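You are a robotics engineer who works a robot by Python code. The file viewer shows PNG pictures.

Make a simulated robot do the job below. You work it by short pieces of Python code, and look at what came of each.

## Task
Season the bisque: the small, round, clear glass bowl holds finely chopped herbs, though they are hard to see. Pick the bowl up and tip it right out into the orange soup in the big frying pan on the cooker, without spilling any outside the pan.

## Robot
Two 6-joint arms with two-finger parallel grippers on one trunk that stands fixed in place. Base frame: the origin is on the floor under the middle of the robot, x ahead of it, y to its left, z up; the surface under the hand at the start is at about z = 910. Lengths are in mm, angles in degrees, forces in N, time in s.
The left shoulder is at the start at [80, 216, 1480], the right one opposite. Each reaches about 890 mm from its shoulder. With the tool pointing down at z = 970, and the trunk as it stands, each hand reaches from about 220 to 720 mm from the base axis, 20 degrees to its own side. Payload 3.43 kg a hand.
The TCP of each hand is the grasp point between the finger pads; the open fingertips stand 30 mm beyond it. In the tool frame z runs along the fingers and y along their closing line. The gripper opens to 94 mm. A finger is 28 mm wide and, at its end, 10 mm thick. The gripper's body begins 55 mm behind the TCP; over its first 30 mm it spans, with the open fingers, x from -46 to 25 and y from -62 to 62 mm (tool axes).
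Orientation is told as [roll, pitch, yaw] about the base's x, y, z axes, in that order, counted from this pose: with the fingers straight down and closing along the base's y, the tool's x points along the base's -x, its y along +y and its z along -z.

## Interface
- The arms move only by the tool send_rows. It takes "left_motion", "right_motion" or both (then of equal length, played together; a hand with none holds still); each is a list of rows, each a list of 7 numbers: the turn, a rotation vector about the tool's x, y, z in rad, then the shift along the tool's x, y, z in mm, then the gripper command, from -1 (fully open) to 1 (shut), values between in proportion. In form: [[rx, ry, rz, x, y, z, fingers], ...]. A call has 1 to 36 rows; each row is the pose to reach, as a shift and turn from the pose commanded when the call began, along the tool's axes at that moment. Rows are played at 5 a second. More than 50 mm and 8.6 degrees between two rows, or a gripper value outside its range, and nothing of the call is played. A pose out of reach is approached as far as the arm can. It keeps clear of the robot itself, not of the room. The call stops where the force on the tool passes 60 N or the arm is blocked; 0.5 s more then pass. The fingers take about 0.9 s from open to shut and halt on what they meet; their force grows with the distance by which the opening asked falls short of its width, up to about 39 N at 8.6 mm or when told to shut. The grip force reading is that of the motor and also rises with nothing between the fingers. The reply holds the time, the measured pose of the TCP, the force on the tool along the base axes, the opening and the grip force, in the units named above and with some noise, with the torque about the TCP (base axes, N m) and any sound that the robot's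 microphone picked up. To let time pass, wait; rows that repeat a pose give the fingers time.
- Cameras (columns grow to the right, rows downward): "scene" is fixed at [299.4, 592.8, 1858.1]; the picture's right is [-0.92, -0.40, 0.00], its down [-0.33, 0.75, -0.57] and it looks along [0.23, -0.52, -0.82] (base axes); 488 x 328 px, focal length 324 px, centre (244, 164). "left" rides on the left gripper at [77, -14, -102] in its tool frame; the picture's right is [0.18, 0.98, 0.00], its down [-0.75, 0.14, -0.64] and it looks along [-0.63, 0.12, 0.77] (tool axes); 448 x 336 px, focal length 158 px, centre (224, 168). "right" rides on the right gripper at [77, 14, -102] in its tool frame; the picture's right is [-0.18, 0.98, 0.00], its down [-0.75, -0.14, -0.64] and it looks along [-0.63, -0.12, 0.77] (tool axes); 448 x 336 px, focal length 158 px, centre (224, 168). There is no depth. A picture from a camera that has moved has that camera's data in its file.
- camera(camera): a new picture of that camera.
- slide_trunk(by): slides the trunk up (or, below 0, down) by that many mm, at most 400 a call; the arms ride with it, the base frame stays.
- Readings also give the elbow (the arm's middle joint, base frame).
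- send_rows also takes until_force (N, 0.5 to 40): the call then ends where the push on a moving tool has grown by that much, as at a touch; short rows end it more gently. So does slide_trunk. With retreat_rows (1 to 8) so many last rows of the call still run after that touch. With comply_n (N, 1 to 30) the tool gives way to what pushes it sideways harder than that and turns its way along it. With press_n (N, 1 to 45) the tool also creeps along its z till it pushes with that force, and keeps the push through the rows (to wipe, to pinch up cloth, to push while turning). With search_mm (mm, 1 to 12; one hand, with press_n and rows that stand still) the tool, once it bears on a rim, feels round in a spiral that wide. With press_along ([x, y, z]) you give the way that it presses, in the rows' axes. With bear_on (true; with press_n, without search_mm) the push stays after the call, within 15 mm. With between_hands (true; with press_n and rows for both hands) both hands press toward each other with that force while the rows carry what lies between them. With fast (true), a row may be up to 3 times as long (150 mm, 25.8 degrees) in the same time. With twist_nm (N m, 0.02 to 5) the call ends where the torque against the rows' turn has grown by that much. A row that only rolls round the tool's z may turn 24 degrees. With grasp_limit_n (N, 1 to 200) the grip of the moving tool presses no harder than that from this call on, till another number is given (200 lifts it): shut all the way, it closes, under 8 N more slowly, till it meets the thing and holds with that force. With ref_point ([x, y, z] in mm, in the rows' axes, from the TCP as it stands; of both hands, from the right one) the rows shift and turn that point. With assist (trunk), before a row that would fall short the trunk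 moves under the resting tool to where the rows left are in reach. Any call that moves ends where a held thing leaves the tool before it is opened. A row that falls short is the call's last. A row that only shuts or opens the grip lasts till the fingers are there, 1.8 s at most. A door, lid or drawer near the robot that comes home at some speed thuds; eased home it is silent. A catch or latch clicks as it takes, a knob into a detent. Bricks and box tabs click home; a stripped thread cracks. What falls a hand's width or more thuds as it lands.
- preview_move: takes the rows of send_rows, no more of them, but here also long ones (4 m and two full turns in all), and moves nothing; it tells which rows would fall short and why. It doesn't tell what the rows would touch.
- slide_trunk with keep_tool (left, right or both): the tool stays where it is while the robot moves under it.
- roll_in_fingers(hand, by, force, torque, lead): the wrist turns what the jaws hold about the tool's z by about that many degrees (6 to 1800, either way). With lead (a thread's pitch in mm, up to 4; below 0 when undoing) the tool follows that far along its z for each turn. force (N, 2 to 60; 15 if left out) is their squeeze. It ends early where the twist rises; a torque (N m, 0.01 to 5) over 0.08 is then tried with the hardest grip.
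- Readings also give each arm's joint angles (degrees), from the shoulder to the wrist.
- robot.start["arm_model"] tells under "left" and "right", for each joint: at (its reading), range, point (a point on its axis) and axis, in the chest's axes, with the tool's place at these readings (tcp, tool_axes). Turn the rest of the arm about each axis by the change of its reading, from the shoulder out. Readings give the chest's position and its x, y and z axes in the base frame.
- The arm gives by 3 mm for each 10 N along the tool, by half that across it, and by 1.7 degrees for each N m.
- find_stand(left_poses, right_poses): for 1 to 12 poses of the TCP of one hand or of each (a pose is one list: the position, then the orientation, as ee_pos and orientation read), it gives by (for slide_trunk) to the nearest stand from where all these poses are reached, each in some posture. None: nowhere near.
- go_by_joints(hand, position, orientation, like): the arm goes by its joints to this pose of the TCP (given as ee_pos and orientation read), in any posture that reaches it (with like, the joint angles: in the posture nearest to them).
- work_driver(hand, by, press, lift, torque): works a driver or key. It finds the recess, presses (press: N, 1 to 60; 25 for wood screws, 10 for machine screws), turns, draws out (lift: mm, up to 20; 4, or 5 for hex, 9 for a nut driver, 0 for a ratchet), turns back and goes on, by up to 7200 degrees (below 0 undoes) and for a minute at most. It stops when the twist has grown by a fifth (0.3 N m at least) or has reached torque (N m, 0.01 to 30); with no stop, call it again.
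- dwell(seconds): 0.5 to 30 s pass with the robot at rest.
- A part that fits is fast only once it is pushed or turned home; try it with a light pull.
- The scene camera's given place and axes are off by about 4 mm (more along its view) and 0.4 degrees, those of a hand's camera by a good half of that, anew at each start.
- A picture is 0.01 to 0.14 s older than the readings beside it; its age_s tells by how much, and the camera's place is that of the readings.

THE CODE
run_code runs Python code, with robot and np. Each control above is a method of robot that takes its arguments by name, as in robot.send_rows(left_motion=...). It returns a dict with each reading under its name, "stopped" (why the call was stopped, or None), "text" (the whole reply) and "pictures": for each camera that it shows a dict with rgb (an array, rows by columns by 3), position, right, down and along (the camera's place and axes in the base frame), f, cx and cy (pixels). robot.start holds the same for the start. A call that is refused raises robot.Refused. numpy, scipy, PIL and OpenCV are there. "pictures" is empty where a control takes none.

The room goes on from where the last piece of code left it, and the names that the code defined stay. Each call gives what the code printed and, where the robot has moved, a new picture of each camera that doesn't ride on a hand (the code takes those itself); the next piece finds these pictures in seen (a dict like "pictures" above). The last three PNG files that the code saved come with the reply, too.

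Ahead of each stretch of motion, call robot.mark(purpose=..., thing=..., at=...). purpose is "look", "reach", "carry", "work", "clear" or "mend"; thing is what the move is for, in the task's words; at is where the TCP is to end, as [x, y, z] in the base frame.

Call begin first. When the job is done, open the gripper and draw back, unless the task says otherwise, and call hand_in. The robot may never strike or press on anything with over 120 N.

Request:
begin()

```text
The code runs in /workdir/runs/start0.
time: 0.0
left_ee_pos: [683.5, 216.5, 1169.2]
left_orientation: [0.1, -0.2, 0.0]
left_force: [0.2, -0.4, 0.3]
left_moment: [0.0, 0.01, 0.0]
left_opening: 94.1
left_grasp_force: 0.2
left_joint angles: [0.0, 49.6, 0.0, 65.6, 0.0, -115.2, 0.0]
left_elbow: [380.8, 217.2, 1275.3]
right_ee_pos: [682.3, -215.4, 1162.0]
right_orientation: [0.0, 0.0, 0.0]
right_force: [0.0, 0.7, -0.2]
right_moment: [-0.01, 0.03, 0.02]
right_opening: 93.9
right_grasp_force: 0.1
right_joint angles: [0.0, 49.0, 0.0, 65.5, 0.0, -114.4, 0.0]
right_elbow: [375.5, -217.1, 1267.2]
trunk travel left (down, up): [-811.0, 29.0]
chest position: [0.3, 1.0, 1479.5]
chest axes: [[1.0, 0.0, -0.0004], [0.0, 1.0, 0.0], [0.0004, 0.0, 1.0]]
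at 0 s; pictures: scene
```

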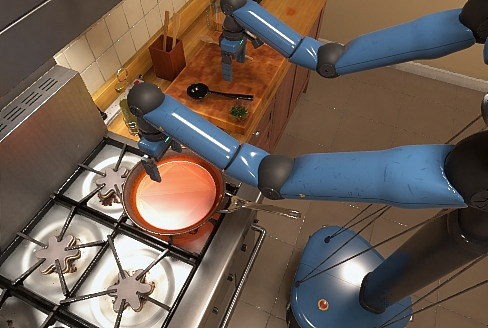

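```python
from PIL import Image
import cv2
print(robot.start.keys())
print(robot.start['arm_model'])
def save(p,name,s=3,box=None):
    im=Image.fromarray(p['rgb'])
    if box: im=im.crop(box)
    im=im.resize((im.width*s,im.height*s),Image.BICUBIC)
    im.save(name)
P={}
for c in ['scene','left','right']:
    r=robot.camera(camera=c)
    P[c]=r['pictures'][c]
    print({k:v for k,v in P[c].items() if k!='rgb'})
    save(P[c],c+'.png')
P0=dict(P)
```

```text
dict_keys(['stopped', 'text', 'time', 'left_ee_pos', 'left_orientation', 'left_force', 'left_moment', 'left_opening', 'left_grasp_force', 'left_joint angles', 'left_elbow', 'right_ee_pos', 'right_orientation', 'right_force', 'right_moment', 'right_opening', 'right_grasp_force', 'right_joint angles', 'right_elbow', 'trunk travel left (down, up)', 'chest position', 'chest axes', 'pictures', 'arm_model'])
{'left': {'at': [0.0, 49.6, 0.0, 65.65, 0.0, -115.17, 0.01], 'range': [[-107.0, 107.0], [-66.0, 124.0], [0.0, 0.0], [2.0, 147.0], [-164.0, 164.0], [-115.0, 115.0], [-172.0, 172.0]], 'point': [[79.4, 215.6, 102.1], [79.5, 215.6, 0.2], [162.3, 215.6, -70.2], [379.5, 215.6, -206.4], [487.2, 215.6, -196.5], [682.5, 215.6, -104.3], [682.6, 215.6, -174.3]], 'axis': [[-0.0004, 0.0, 1.0], [0.0, -1.0, 0.0], [0.0, 0.0, 0.0], [0.0, -1.0, 0.0], [-0.9043, 0.0, -0.4268], [0.0, -1.0, 0.0001], [-0.0017, 0.0001, 1.0]], 'slides': [False, False, False, False, False, False, False], 'tcp': [682.9, 215.6, -309.3], 'tool_axes': [[-1.0, -0.0002, -0.0017], [-0.0002, 1.0, -0.0001], [0.0017, -0.0001, -1.0]]}, 'right': {'at': [0.0, 48.97, 0.0, 65.48, 0.0, -114.44, 0.01], 'range': [[-107.0, 107.0], [-66.0, 124.0], [0.0, 0.0], [2.0, 147.0], [-164.0, 164.0], [-115.0, 115.0], [-172.0, 172.0]], 'point': [[79.4, -215.6, 102.1], [79.5, -215.6, 0.2], [161.5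, -215.6, -71.1], [377.3, -215.6, -209.7], [485.1, -215.6, -201.3], [681.6, -215.6, -111.8], [681.7, -215.6, -181.8]], 'axis': [[0.0004, 0.0, -1.0], [0.0, -1.0, 0.0], [0.0, 0.0, 0.0], [0.0, -1.0, 0.0], [0.9102, 0.0, 0.4142], [0.0, -1.0, 0.0001], [0.0005, -0.0001, -1.0]], 'slides': [False, False, False, False, False, False, False], 'tcp': [681.7, -215.6, -316.8], 'tool_axes': [[-1.0, 0.0002, -0.0005], [0.0002, 1.0, -0.0001], [0.0005, -0.0001, -1.0]]}}
{'position': array([ 299.4,  592.8, 1858.1]), 'right': array([-0.9167, -0.3995,  0.    ]), 'down': array([-0.3285,  0.7537, -0.5692]), 'along': array([ 0.2274, -0.5218, -0.8222]), 'f': 323.6, 'cx': 244.0, 'cy': 164.0, 'age_s': 0.064}
{'position': array([ 607.7,  200.3, 1272.2]), 'right': array([-1.837e-01,  9.830e-01,  1.000e-04]), 'down': array([0.7534, 0.1408, 0.6424]), 'along': array([ 0.6314,  0.1181, -0.7664]), 'f': 158.3, 'cx': 224.0, 'cy': 168.0, 'age_s': 0.018}
{'position': array([ 605.8, -201.1, 1263.9]), 'right': array([ 1.831e-01,  9.831e-01, -9.000e-04]), 'down': array([ 0.7548, -0.1401,  0.6408]), 'along': array([ 0.6298, -0.118 , -0.7676]), 'f': 158.3, 'cx': 224.0, 'cy': 168.0, 'age_s': 0.038}
at 0 s; pictures: scene.png, left.png, right.png
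```

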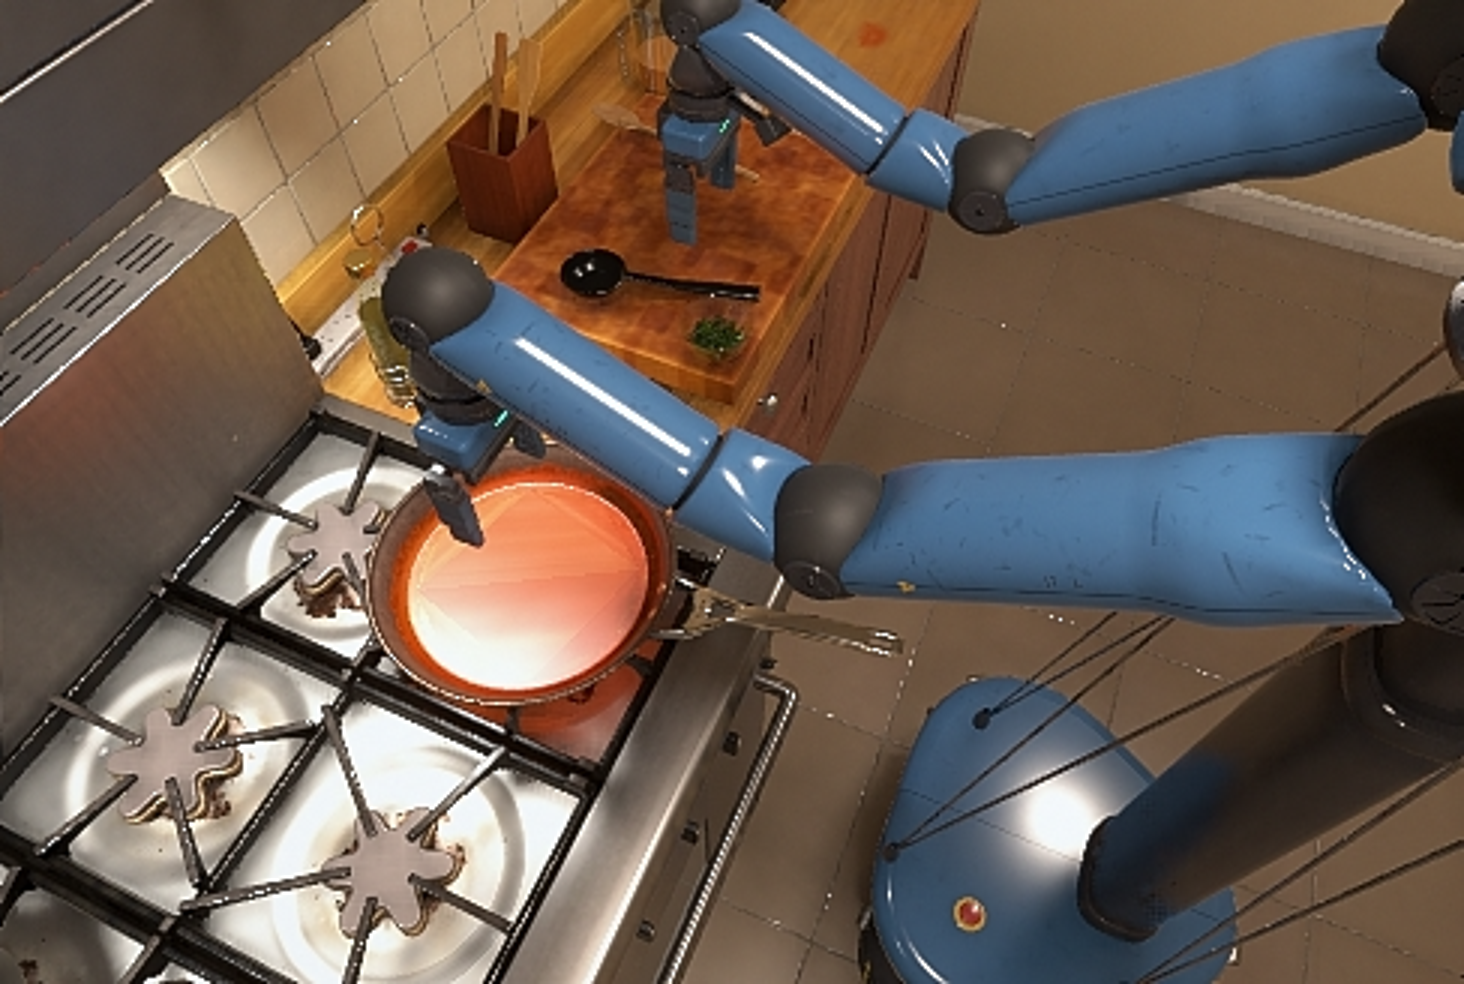

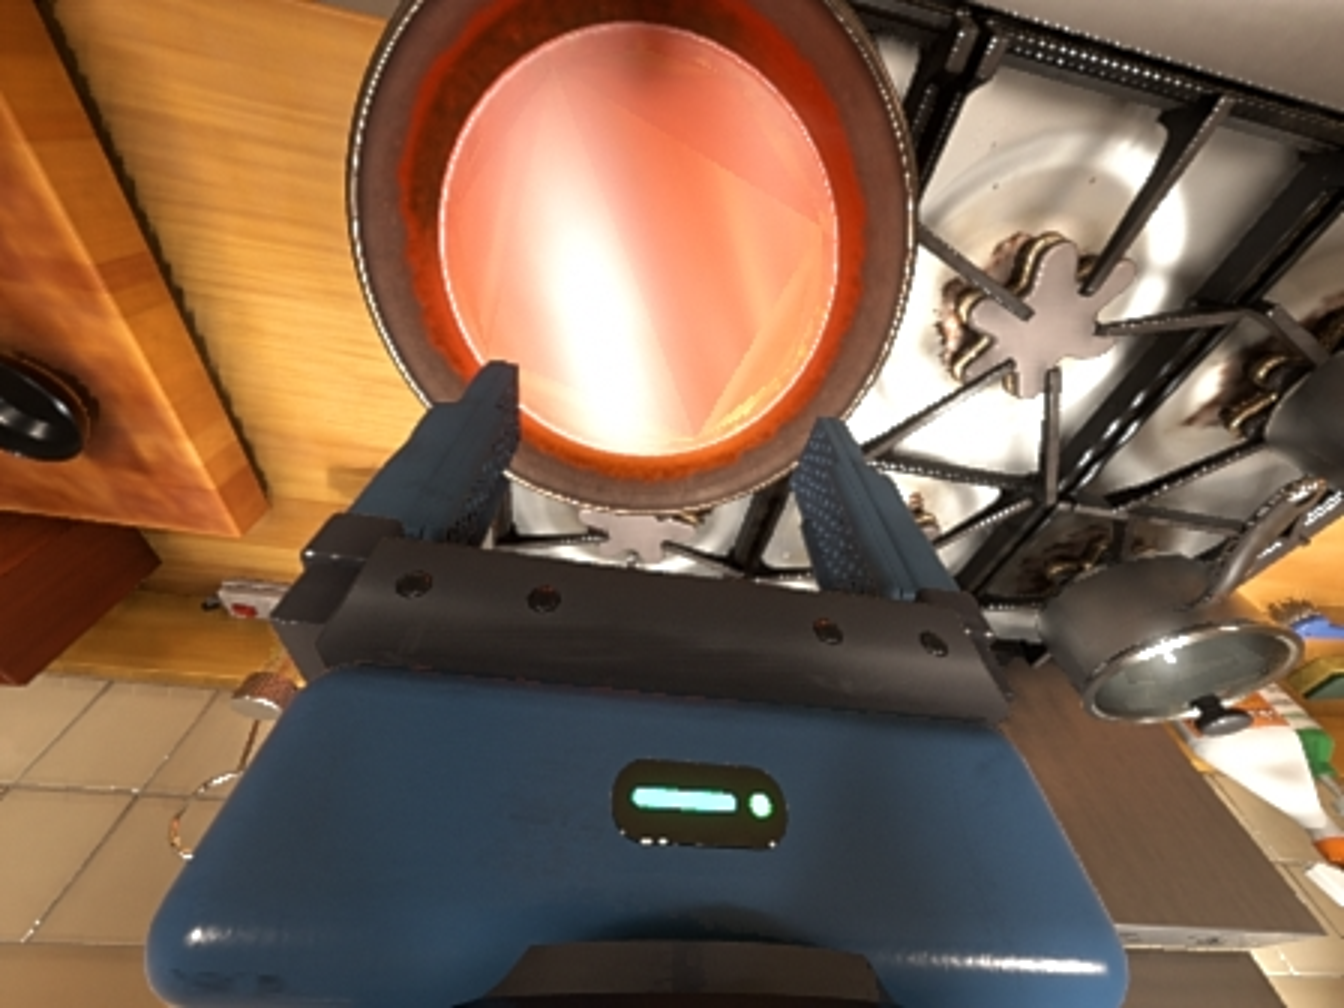

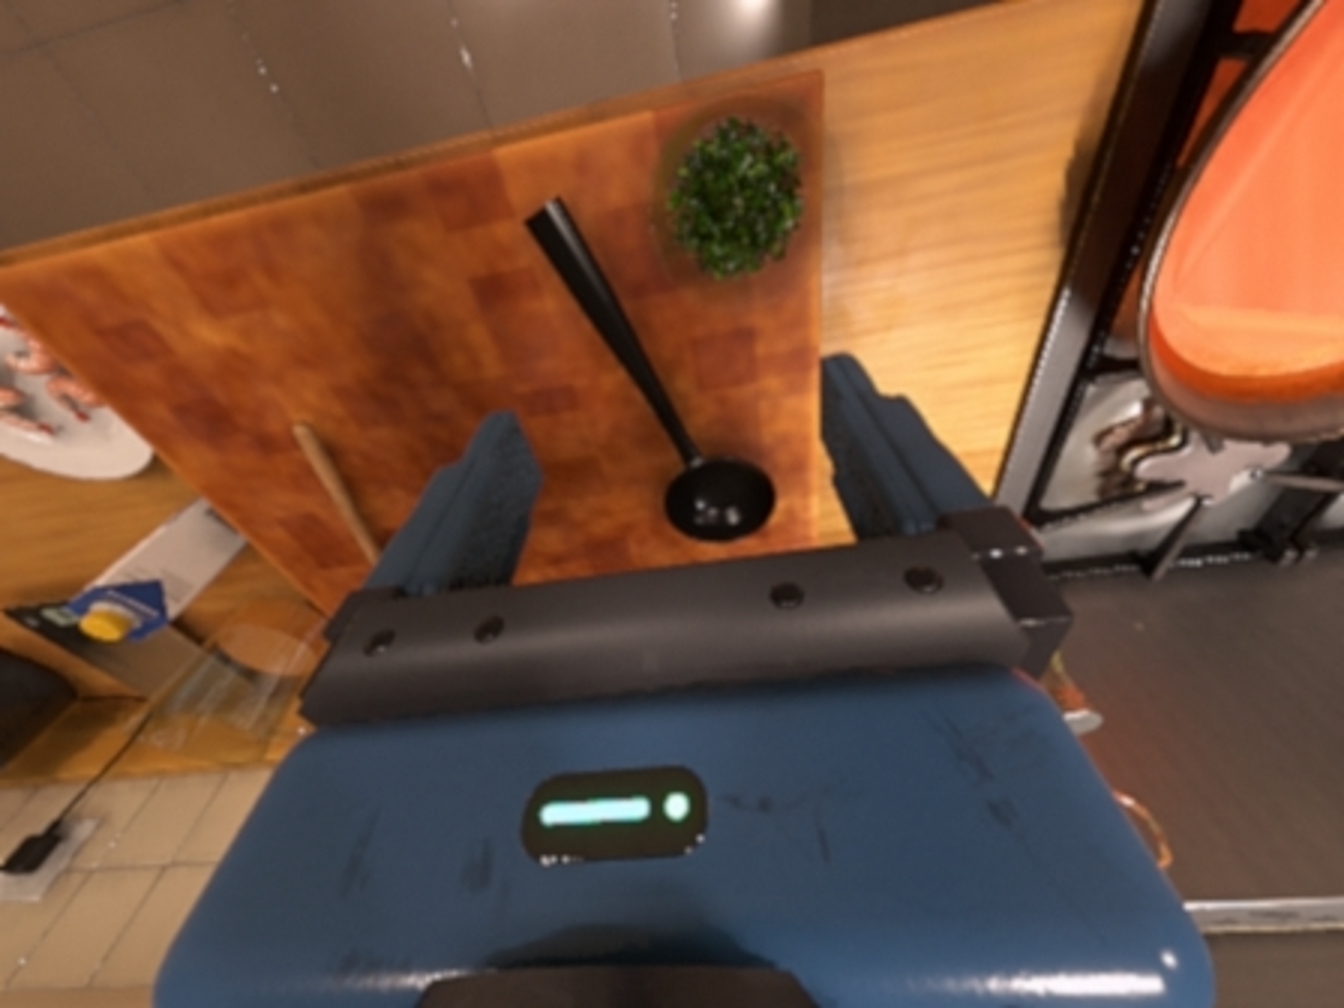

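```python
def avg(c,n=8):
    ps=[robot.camera(camera=c)['pictures'][c] for i in range(n)]
    p=dict(ps[-1]); p['f32']=np.mean([q['rgb'].astype(float) for q in ps],0); p['rgb']=p['f32'].round().astype(np.uint8)
    for k in ['position','right','down','along']: p[k]=np.mean([q[k] for q in ps],0)
    return p
def ray(p,u,v):
    d=p['along']+p['right']*(u-p['cx'])/p['f']+p['down']*(v-p['cy'])/p['f']
    return np.array(p['position']),d/np.linalg.norm(d)
def onz(p,u,v,z):
    o,d=ray(p,u,v); return o+d*(z-o[2])/d[2]
def proj(p,X):
    d=np.array(X,float)-p['position']; z=d@p['along']
    return np.stack([p['cx']+p['f']*(d@p['right'])/z,p['cy']+p['f']*(d@p['down'])/z],-1)
def tri(*obs):
    A=np.zeros((3,3));b=np.zeros(3)
    R=[ray(*o) for o in obs]
    for o,d in R:
        M=np.eye(3)-np.outer(d,d);A+=M;b+=M@o
    X=np.linalg.solve(A,b)
    return X.round(1),[round(float(np.linalg.norm(np.cross(X-o,d))),1) for o,d in R]
A={c:avg(c) for c in ['scene','left','right']}
save(A['scene'],'a.png',14,(205,80,275,145))
save(A['right'],'b.png',10,(195,10,305,115))
print(tri((A['scene'],717/3,337/3),(A['right'],737/3,197/3)))
print('board corner',tri((A['scene'],737/3,388/3),(A['right'],822/3,70/3)))
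print('ladle end',tri((A['scene'],759/3,293/3),(A['right'],542/3,208/3)))
```

```text
(array([ 650. , -174.1,  976.8]), [3.7, 3.7])
board corner (array([ 605.8, -127. ,  952. ]), [0.6, 0.6])
ladle end (array([ 636.4, -276.1,  967.5]), [3.1, 3.1])
at 0 s; pictures: a.png, b.png
```

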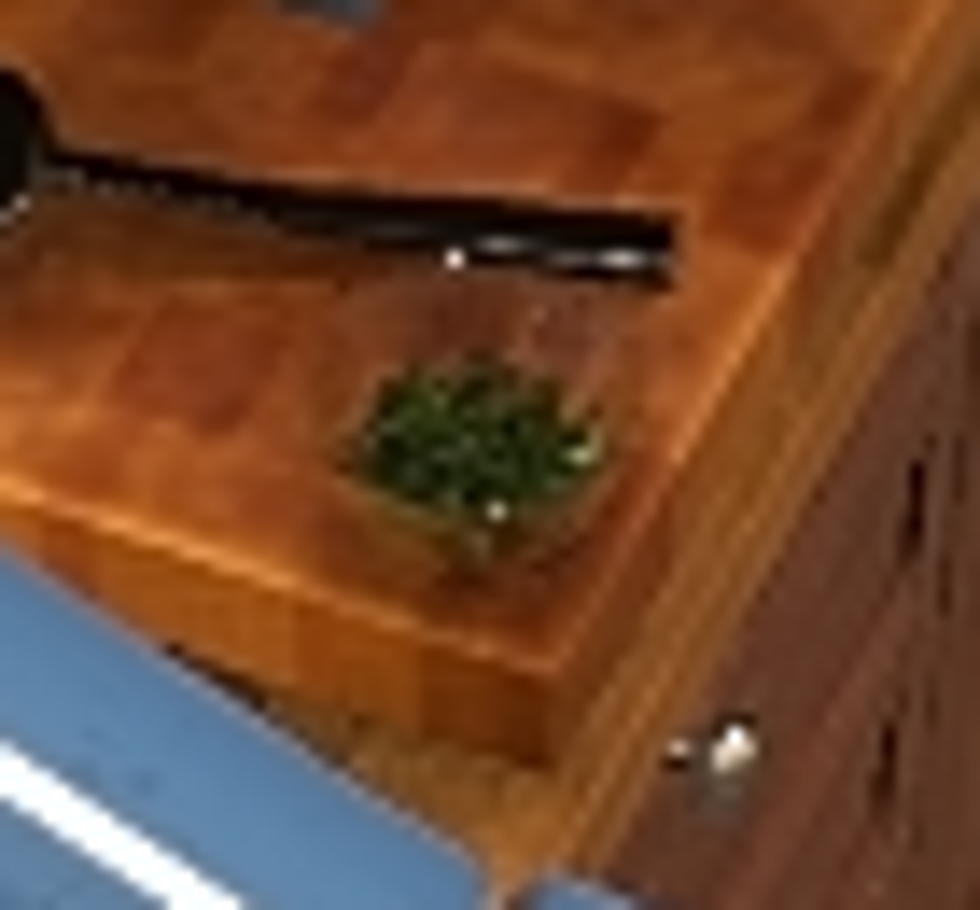

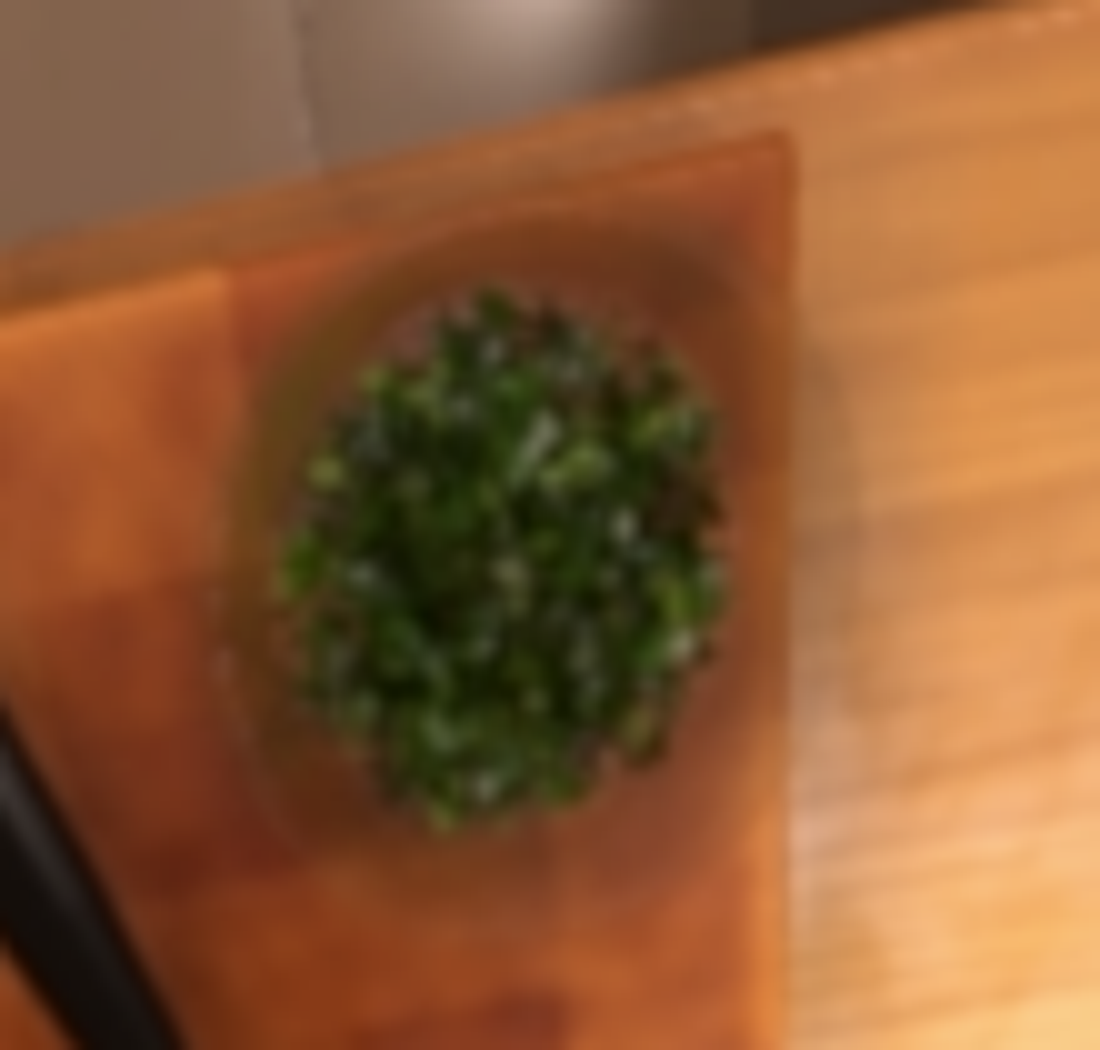

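```python
A={c:avg(c,24) for c in ['scene','left','right']}
def enh(p,box,s):
    x0,y0,x1,y1=box
    a=p['f32'][y0:y1,x0:x1]
    outs=[]
    for ch in [a[...,2]/(a[...,0]+5), a[...,1]/(a[...,0]+5), a[...,0]]:
        lo,hi=np.percentile(ch,[3,80] if len(outs)<2 else [15,97])
        ch=cv2.resize(ch.astype(np.float32),None,fx=s,fy=s,interpolation=cv2.INTER_CUBIC)
        outs.append(np.clip((ch-lo)/(hi-lo),0,1)*255)
    return np.hstack(outs).astype(np.uint8)
Image.fromarray(enh(A['scene'],(218,90,263,130),14)).save('a.png')
Image.fromarray(enh(A['right'],(200,10,300,115),6)).save('b.png')
```

```text
at 0 s; pictures: a.png, b.png
```

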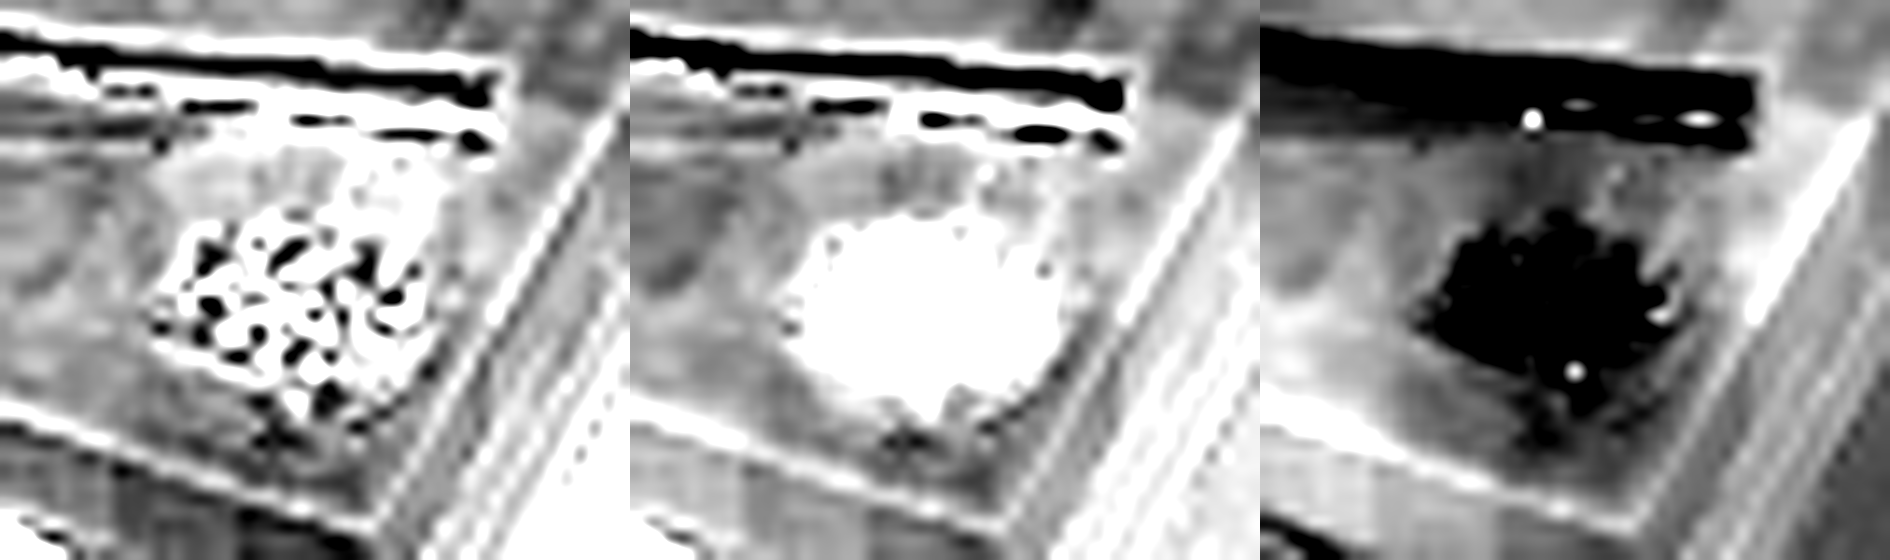

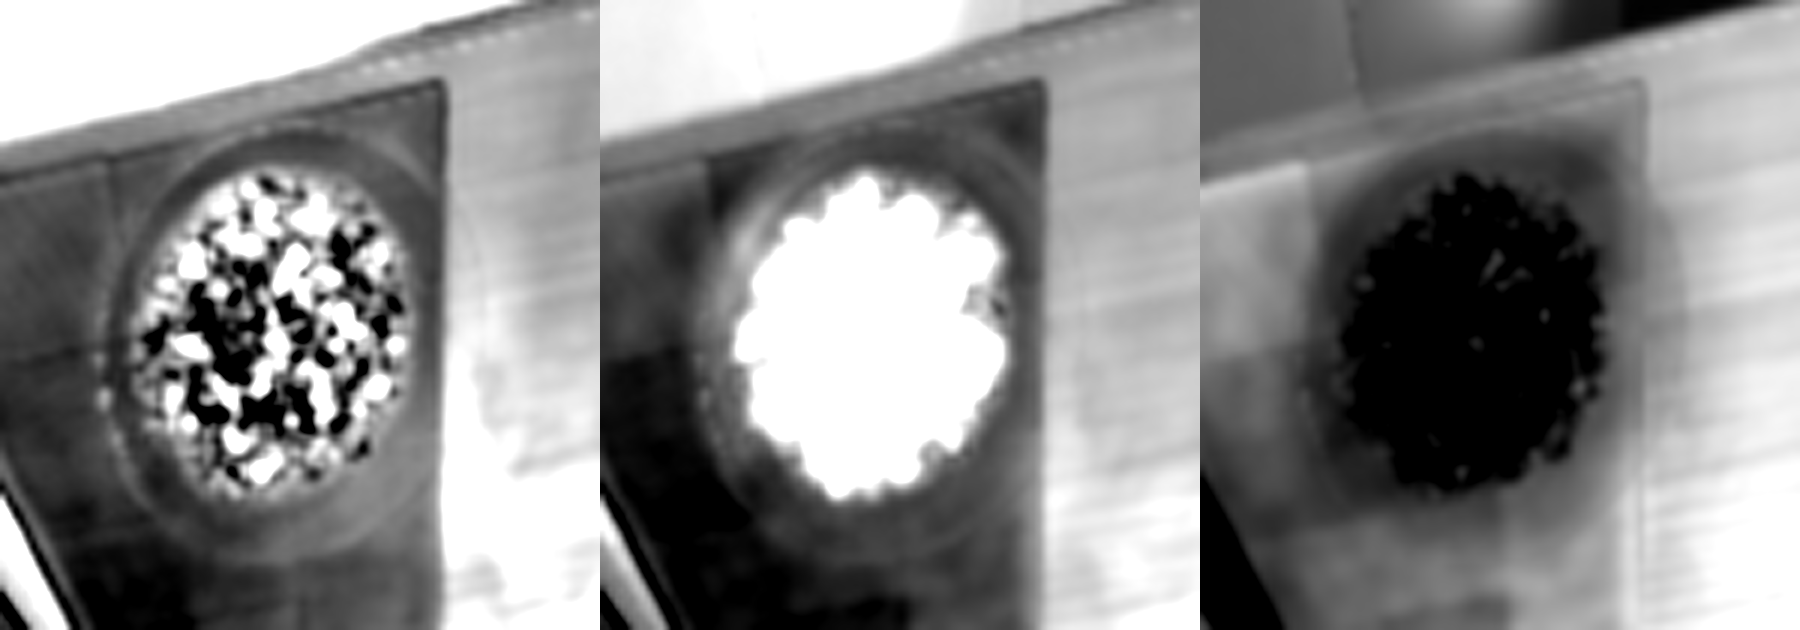

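```python
from scipy.optimize import least_squares
def circ(pts):
    pts=np.array(pts)[:,:2]
    s=least_squares(lambda c:np.hypot(*(pts-c[:2]).T)-c[2],[*pts.mean(0),50]);return s.x.round(1),np.abs(s.fun).max().round(1)
rr=[(98,380),(108,300),(150,205),(215,145),(300,118),(380,140),(440,190),(478,260),(487,330),(410,505),(350,545),(280,563),(200,545),(140,490),(108,430)]
rr=[(200+u/6,10+v/6) for u,v in rr]
ss=[(272,116),(315,376),(160,170),(135,240),(440,180),(465,260)]
ss=[(218+u/14,90+v/14) for u,v in ss]
for z in [980,990,1000,1010,1020]:
    print(z,circ([onz(A['right'],*q,z) for q in rr]),circ([onz(A['scene'],*q,z) for q in ss]))
# pan
pl=[(349,190),(365,90),(400,10),(365,300),(420,400),(530,490),(640,517),(740,502),(850,415),(905,300),(918,190),(895,80),(850,5)]
pl=[(u/3,v/3) for u,v in pl]
ps=[(364,590),(378,535),(410,490),(380,650),(430,692),(500,706),(570,694),(630,658),(668,600),(675,550),(660,505)]
ps=[(u/3,v/3) for u,v in ps]
pr=[(1140,330),(1150,250),(1190,165),(1250,75),(1160,400),(1210,432),(1280,442)]
pr=[(u/3,v/3) for u,v in pr]
for z in [960,980,990,1000,1010,1020,1040]:
    print(z,circ([onz(A['left'],*q,z) for q in pl]),circ([onz(A['scene'],*q,z) for q in ps]),circ([onz(A['right'],*q,z) for q in pr]))
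sl=[(441,230),(470,125),(540,50),(630,22),(730,55),(810,140),(837,250),(810,355),(740,428),(640,455),(540,420),(465,335)]
sl=[(u/3,v/3) for u,v in sl]
s2=[(407,595),(425,535),(480,492),(545,483),(610,505),(647,570),(630,630),(580,675),(510,690),(440,665)]
s2=[(u/3,v/3) for u,v in s2]
for z in [940,960,980,990,1000,1010]:
    print(z,circ([onz(A['left'],*q,z) for q in sl]),circ([onz(A['scene'],*q,z) for q in s2]))
```

```text
980 (array([ 654.4, -172.2,   48.9]), np.float64(0.9)) (array([ 661.9, -194.5,   46.3]), np.float64(2.6))
990 (array([ 652.7, -173.2,   47.2]), np.float64(0.9)) (array([ 657.7, -185.5,   45.8]), np.float64(2.6))
1000 (array([ 651. , -174.2,   45.4]), np.float64(0.9)) (array([ 653.6, -176.6,   45.3]), np.float64(2.5))
1010 (array([ 649.2, -175.3,   43.7]), np.float64(0.8)) (array([ 649.5, -167.6,   44.7]), np.float64(2.5))
1020 (array([ 647.5, -176.3,   42. ]), np.float64(0.8)) (array([ 645.4, -158.6,   44.2]), np.float64(2.5))
960 (array([714.3, 198.1, 171.9]), np.float64(2.8)) (array([718.5, 196.7, 164.8]), np.float64(1.9)) (array([703.1, 235.5, 176.4]), np.float64(2.0))
980 (array([707.4, 198.3, 160.8]), np.float64(2.6)) (array([709.2, 205.5, 161.2]), np.float64(1.9)) (array([696.7, 206.7, 164.8]), np.float64(1.9))
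990 (array([704. , 198.3, 155.3]), np.float64(2.6)) (array([704.5, 209.9, 159.3]), np.float64(1.8)) (array([693.5, 192.4, 158.9]), np.float64(1.8))
1000 (array([700.6, 198.4, 149.8]), np.float64(2.5)) (array([699.9, 214.3, 157.5]), np.float64(1.8)) (array([690.3, 178. , 153.1]), np.float64(1.7))
1010 (array([697.2, 198.5, 144.3]), np.float64(2.4)) (array([695.2, 218.7, 155.7]), np.float64(1.8)) (array([687.1, 163.6, 147.3]), np.float64(1.7))
1020 (array([693.8, 198.5, 138.8]), np.float64(2.3)) (array([690.5, 223.1, 153.8]), np.float64(1.8)) (array([683.9, 149.3, 141.5]), np.float64(1.6))
1040 (array([687. , 198.7, 127.8]), np.float64(2.1)) (array([681.2, 231.9, 150.2]), np.float64(1.7)) (array([677.5, 120.5, 129.9]), np.float64(1.5))
940 (array([706.5, 197.9, 127.3]), np.float64(1.1)) (array([711.5, 203.4, 129.5]), np.float64(3.1))
960 (array([700.6, 198. , 119.6]), np.float64(1.1)) (array([702.6, 211.9, 126.6]), np.float64(3.0))
980 (array([694.6, 198.2, 112. ]), np.float64(1.0)) (array([693.6, 220.4, 123.8]), np.float64(3.0))
990 (array([691.6, 198.3, 108.1]), np.float64(1.0)) (array([689.1, 224.6, 122.4]), np.float64(2.9))
1000 (array([688.7, 198.3, 104.3]), np.float64(0.9)) (array([684.6, 228.9, 121. ]), np.float64(2.9))
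1010 (array([685.7, 198.4, 100.5]), np.float64(0.9)) (array([680.1, 233.1, 119.6]), np.float64(2.9))
at 0 s; pictures: none, as the robot has not moved
```

```python
from scipy.spatial.transform import Rotation as Rot, Slerp
from scipy.interpolate import CubicSpline, PchipInterpolator
R0=np.diag([-1.,1,-1])
def RM(o): return Rot.from_euler('xyz',o,degrees=True).as_matrix()@R0
def EUL(R): return Rot.from_matrix(R@R0).as_euler('xyz',degrees=True)
def HB(h,b,roll=0): return RM([0,-(90-b),h])@Rot.from_euler('z',roll,degrees=True).as_matrix()
def pose(r,h): return np.array(r[h+'_ee_pos'],float),RM(r[h+'_orientation'])
def rows(start,poses,g):
    p0,Ra=start
    gs=g if hasattr(g,'__len__') else [g]*len(poses)
    return [[*map(float,Rot.from_matrix(Ra.T@R).as_rotvec()),*map(float,Ra.T@(np.array(p)-p0)),float(gg)] for (p,R),gg in zip(poses,gs)]
def steps(start,poses):
    ps=[start]+list(poses)
    return max(np.linalg.norm(a[0]-b[0]) for a,b in zip(ps,ps[1:])),max(np.degrees(Rot.from_matrix(a[1].T@b[1]).magnitude()) for a,b in zip(ps,ps[1:]))
def ease(n,a=0.25):
    t=(np.arange(n)+.5)/n; v=np.minimum(1,np.minimum(t,1-t)/a); return np.cumsum(v)/v.sum()
AM=robot.start['arm_model']
def fk(h,q,chest=(0.3,1,1479.5)):
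    m=AM[h];R=np.eye(3);t=np.zeros(3);pts=[]
    for i in range(7):
        ax=np.array(m['axis'][i]);pt=np.array(m['point'][i]);pts.append(R@pt+t+chest)
        Ri=Rot.from_rotvec(ax*np.radians(q[i]-m['at'][i])).as_matrix()
        t=t+R@(pt-Ri@pt);R=R@Ri
    return R@np.array(m['tcp'])+t+chest,R@np.array(m['tool_axes']).T,pts
def ik(h,p,R,q0,chest=(0.3,1,1479.5)):
    def f(q):
        a,b,_=fk(h,q,chest);return np.r_[a-p,300*Rot.from_matrix(b.T@R).as_rotvec(),1e-3*(q-q0)]
    s=least_squares(f,np.array(q0,float));return s.x,np.abs(s.fun[:6]).max()
def show(r):
    print(r['stopped'])
    for k in r:
        if k not in('text','pictures','stopped'): print(k,r[k])
print('handle end',onz(A['scene'],300,215,1000),onz(A['scene'],300,215,1040))
print('counter edge',onz(A['right'],270,17,910),onz(A['right'],100,57,910))
print('cooker front corner',onz(A['scene'],778/3,575/3,910))
sR=pose(robot.start,'right');sL=pose(robot.start,'left')
B=np.array([651,-174.3,980.]);H=4.1;BETA=20
Rg=HB(H,BETA);pre=B-Rg[:,2]*100
n=14;s=ease(n)
c1=np.array([560,-190,1130.])
pR=[((1-t)**2*sR[0]+2*t*(1-t)*c1+t*t*pre,HB(H*t,90+(BETA-90)*t)) for t in s]
endL=np.array([545,590,1160.]);cL=np.array([680,430,1163.])
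pL=[((1-t)**2*sL[0]+2*t*(1-t)*cL+t*t*endL,RM([0,-4*t,-15*t])) for t in s]
print(pre,steps(sR,pR),steps(sL,pL))
for h,pp in(('right',pR),('left',pL)):
    q=np.array(AM[h]['at'])
    for p,R in pp[1::2]:
        q,e=ik(h,p,R,q);print(h,p.round(),q.round(),round(e,2))
print(robot.preview_move(left_motion=rows(sL,pL,-1),right_motion=rows(sR,pR,-1))['text'])
print(proj(A['scene'],endL),proj(A['scene'],endL+[0,0,205]),proj(A['left'],endL))
```

```text
handle end [ 315.38743581  148.50907916 1000.        ] [ 314.64218767  169.2195288  1040.        ]
counter edge [ 596.30889184 -123.77795908  910.        ] [ 593.31907276 -430.9315475   910.        ]
cooker front corner [469.10237581  74.26757825 910.        ]
[ 557.27122566 -181.01856208 1014.20201433] (np.float64(21.626487096114623), np.float64(6.632957382104799)) (np.float64(39.00153905692913), np.float64(1.4685005204193005))
right [ 669. -213. 1158.] [  -0.   44.   -0.   74.    0. -114.   -0.] 0.0
right [ 635. -205. 1144.] [  -1.   31.   -0.   94.   -0. -110.    0.] 0.0
right [ 603. -198. 1122.] [ -2.  18.  -0. 108.  -0. -98.   0.] 0.0
right [ 579. -191. 1094.] [ -3.   5.  -0. 115.  -0. -78.   0.] 0.0
right [ 564. -186. 1060.] [ -4.  -5.  -0. 113.  -0. -53.   0.] 0.0
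right [ 558. -182. 1026.] [ -4. -10.  -0. 106.  -0. -29.   0.] 0.0
right [ 557. -181. 1014.] [ -4. -11.  -0. 102.   0. -21.  -0.] 0.0
left [ 683.  239. 1169.] [   2.   49.   -0.   66.    0. -115.   -3.] 0.0
left [ 676.  306. 1167.] [   9.   49.   -0.   67.    0. -115.  -12.] 0.0
left [ 659.  381. 1165.] [  16.   48.   -0.   68.    1. -114.  -22.] 0.0
left [ 633.  451. 1163.] [  23.   47.   -0.   69.    1. -114.  -32.] 0.0
left [ 597.  518. 1161.] [  31.   47.   -0.   69.    2. -114.  -42.] 0.0
left [ 559.  573. 1160.] [  38.   46.   -0.   70.    3. -114.  -50.] 0.0
left [ 545.  590. 1160.] [  40.   46.   -0.   70.    4. -114.  -53.] 0.0
every row is in reach
[129.16527724 325.24864981] [ 87.33699291 302.38261237] [899.81712607  57.62111269]
at 0 s; pictures: scene
```

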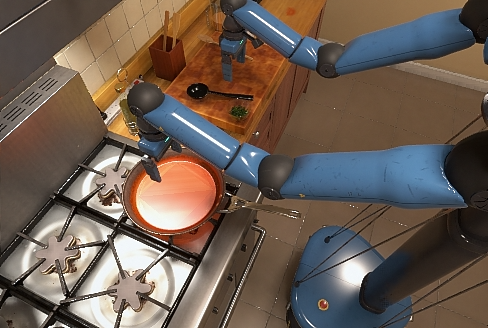

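```python
robot.mark(purpose="reach",thing="small, round, clear glass bowl",at=[float(x) for x in pre])
r=robot.send_rows(left_motion=rows(sL,pL,-1),right_motion=rows(sR,pR,-1))
show(r)
A1={c:avg(c,12) for c in ['scene','left','right']}
save(A1['right'],'a.png',3);save(A1['right'],'b.png',8,(150,60,310,170));save(A1['scene'],'c.png',3)
```

```text
None
time 3.3
left_ee_pos [544.7, 589.2, 1161.1]
left_orientation [0.0, -4.0, -14.8]
left_force [-0.5, 0.5, 0.1]
left_moment [-0.02, -0.02, 0.0]
left_opening 94.1
left_grasp_force 0.0
left_joint angles [40.0, 46.2, 0.0, 70.5, 3.7, -114.4, -53.2]
left_elbow [301.1, 398.9, 1258.2]
right_ee_pos [557.6, -180.0, 1015.2]
right_orientation [-0.5, -70.0, 4.5]
right_force [0.5, 0.7, 0.2]
right_moment [0.0, -0.02, 0.02]
right_opening 93.9
right_grasp_force 0.0
right_joint angles [-4.3, -11.0, 0.0, 101.8, -0.5, -20.8, 0.4]
right_elbow [45.3, -216.3, 1115.4]
left joints allow a turn about the tool's z of [110.0, -220.0]
right joints allow a turn about the tool's z of [170.0, -170.0]
trunk travel left (down, up) [-811.0, 29.0]
chest position [-0.0, 1.1, 1479.5]
chest axes [[1.0, 0.0, -0.0002], [0.0, 1.0, -0.0001], [0.0002, 0.0001, 1.0]]
at 3 s; pictures: scene, a.png, b.png, c.png
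```

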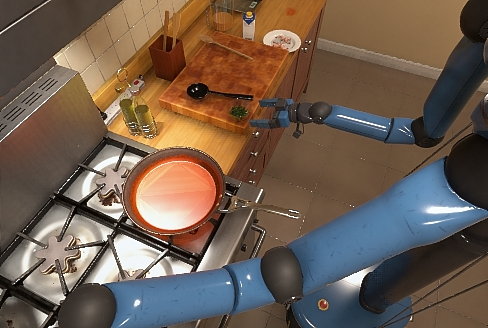

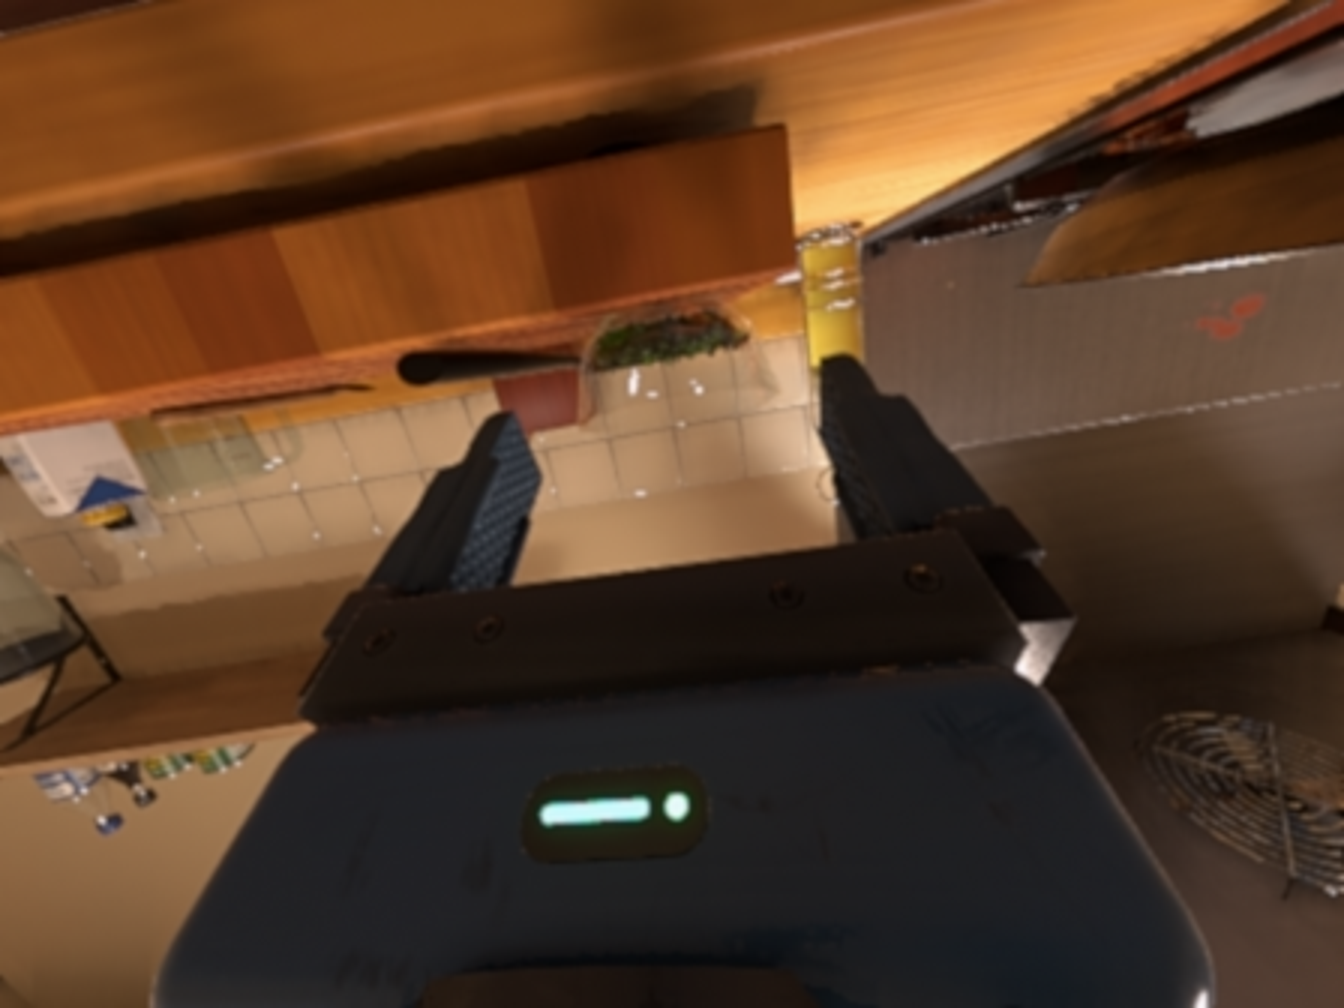

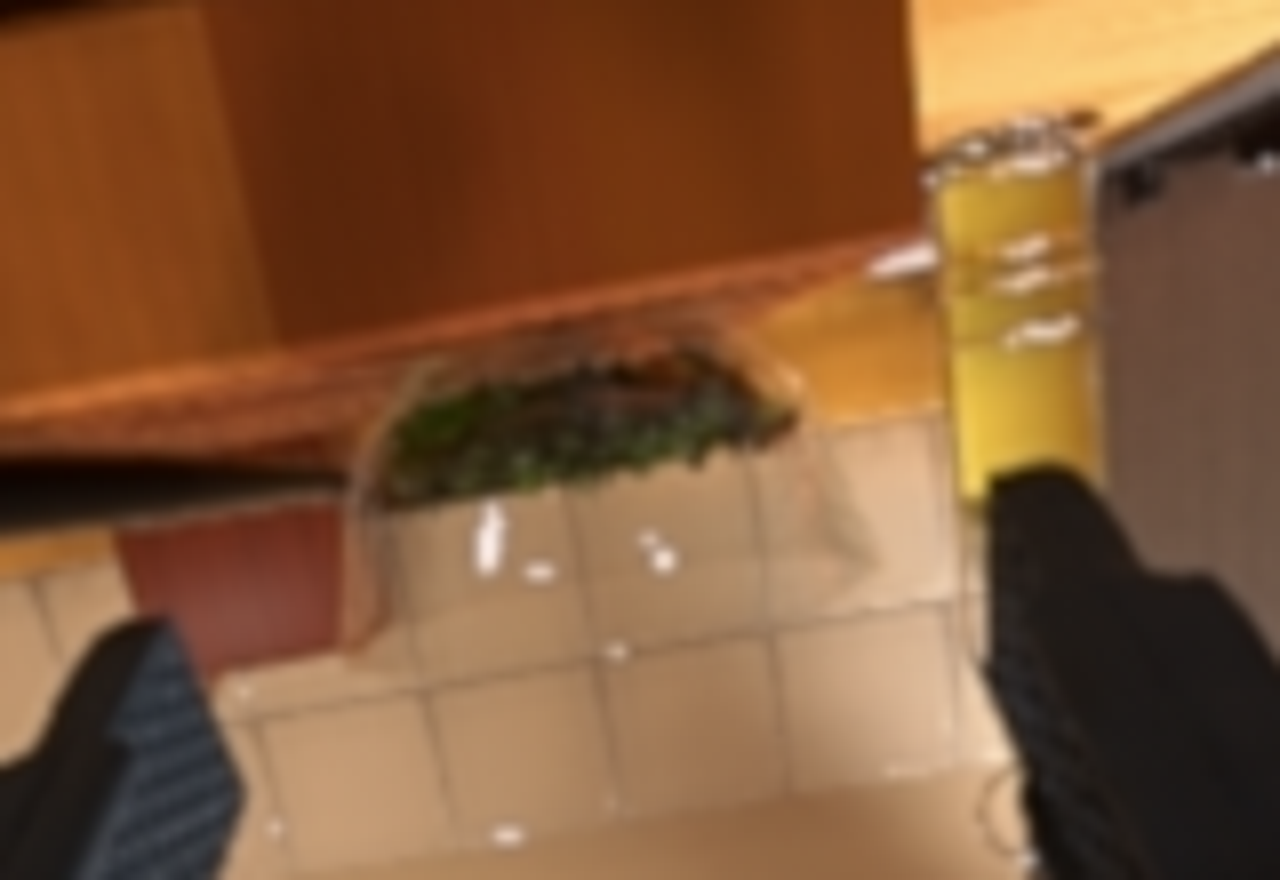

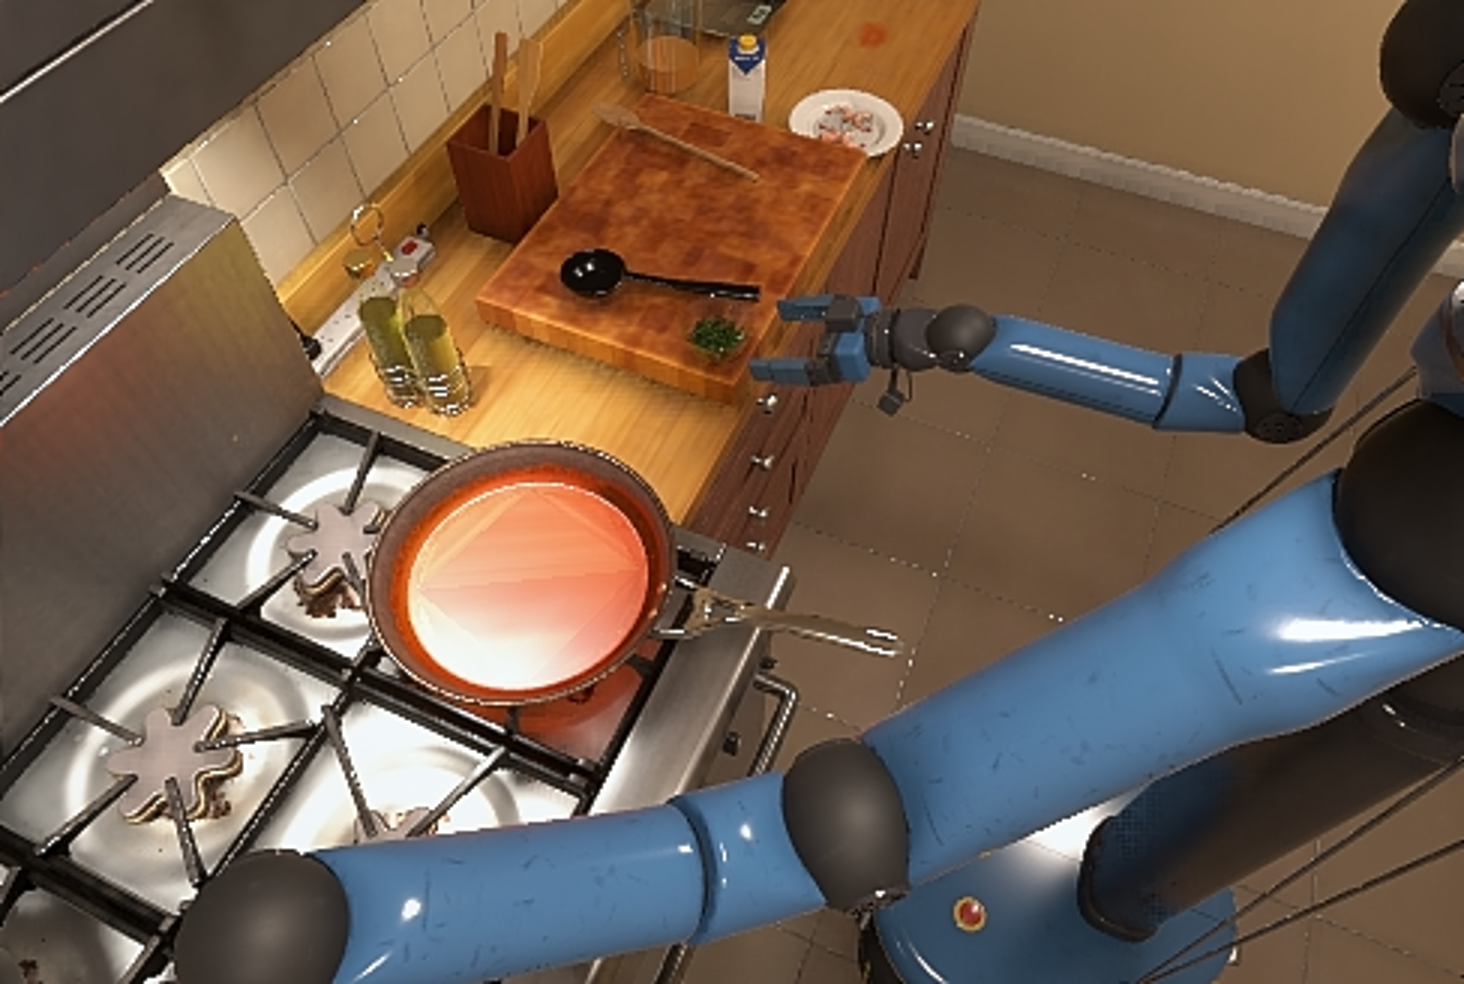

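```python
p=A1['right'];print(p['position'])
print('corner',tri((p,150+922/8,60+228/8),(A['right'],200+445/6,10+80/6)), tri((p,150+922/8,60+228/8),(A['scene'],218+372/14,90+530/14)))
print('block seam',tri((p,150+280/8,60+350/8),(A['right'],200+106/6,10+158/6)))
def rect(p,C,u,v,w=70,h=50,s=8,grid=10):
    a=np.arange(-w*s,w*s)/s;b=np.arange(-h*s,h*s)/s
    X=C+a[None,:,None]*u-b[:,None,None]*v
    uv=(proj(p,X)-0.5).astype(np.float32)
    im=cv2.remap(p['f32'].astype(np.float32),uv[...,0],uv[...,1],cv2.INTER_CUBIC)
    bl=cv2.GaussianBlur(im,(0,0),40); im=np.clip(im+1.0*(im-bl),0,255).astype(np.uint8)
    for x in range(-w,w,grid):
        for y in range(-h,h,grid):
            cv2.circle(im,((x+w)*s,(y+h)*s),4 if x==0 or y==0 else 2,(0,255,255),-1)
    return im
C=np.array([651,-174.3,980.]);d=C-p['position'];d[2]=0;d/=np.linalg.norm(d);u=np.cross(d,[0,0,1]);print(u)
Image.fromarray(rect(p,C,u,np.array([0,0,1.]))).save('a.png')
# check the camera against the fingers
sR=pose(r,'right')
im=cv2.resize(np.clip(p['f32']*2,0,255).astype(np.uint8),None,fx=6,fy=6,interpolation=cv2.INTER_CUBIC)
for y in(-47,47):
    for x in(-14,-7,0,7,14):
        for z in(30,15,0,-15,-30):
            q=proj(p,sR[0]+sR[1]@[x,y,z])*6;cv2.circle(im,(int(q[0]),int(q[1])),3,(0,255,0),-1)
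Image.fromarray(im[600:1250,750:2000]).save('b.png')
```

```text
[ 434.6 -175.2  976. ]
corner (array([ 605.5, -130. ,  962.4]), [0.5, 0.5]) (array([ 610.9, -127.5,  960.5]), [2.0, 2.0])
block seam (array([ 604.6, -210.6,  962.5]), [0.1, 0.1])
[ 0.00415893 -0.99999135  0.        ]
at 3 s; pictures: a.png, b.png
```

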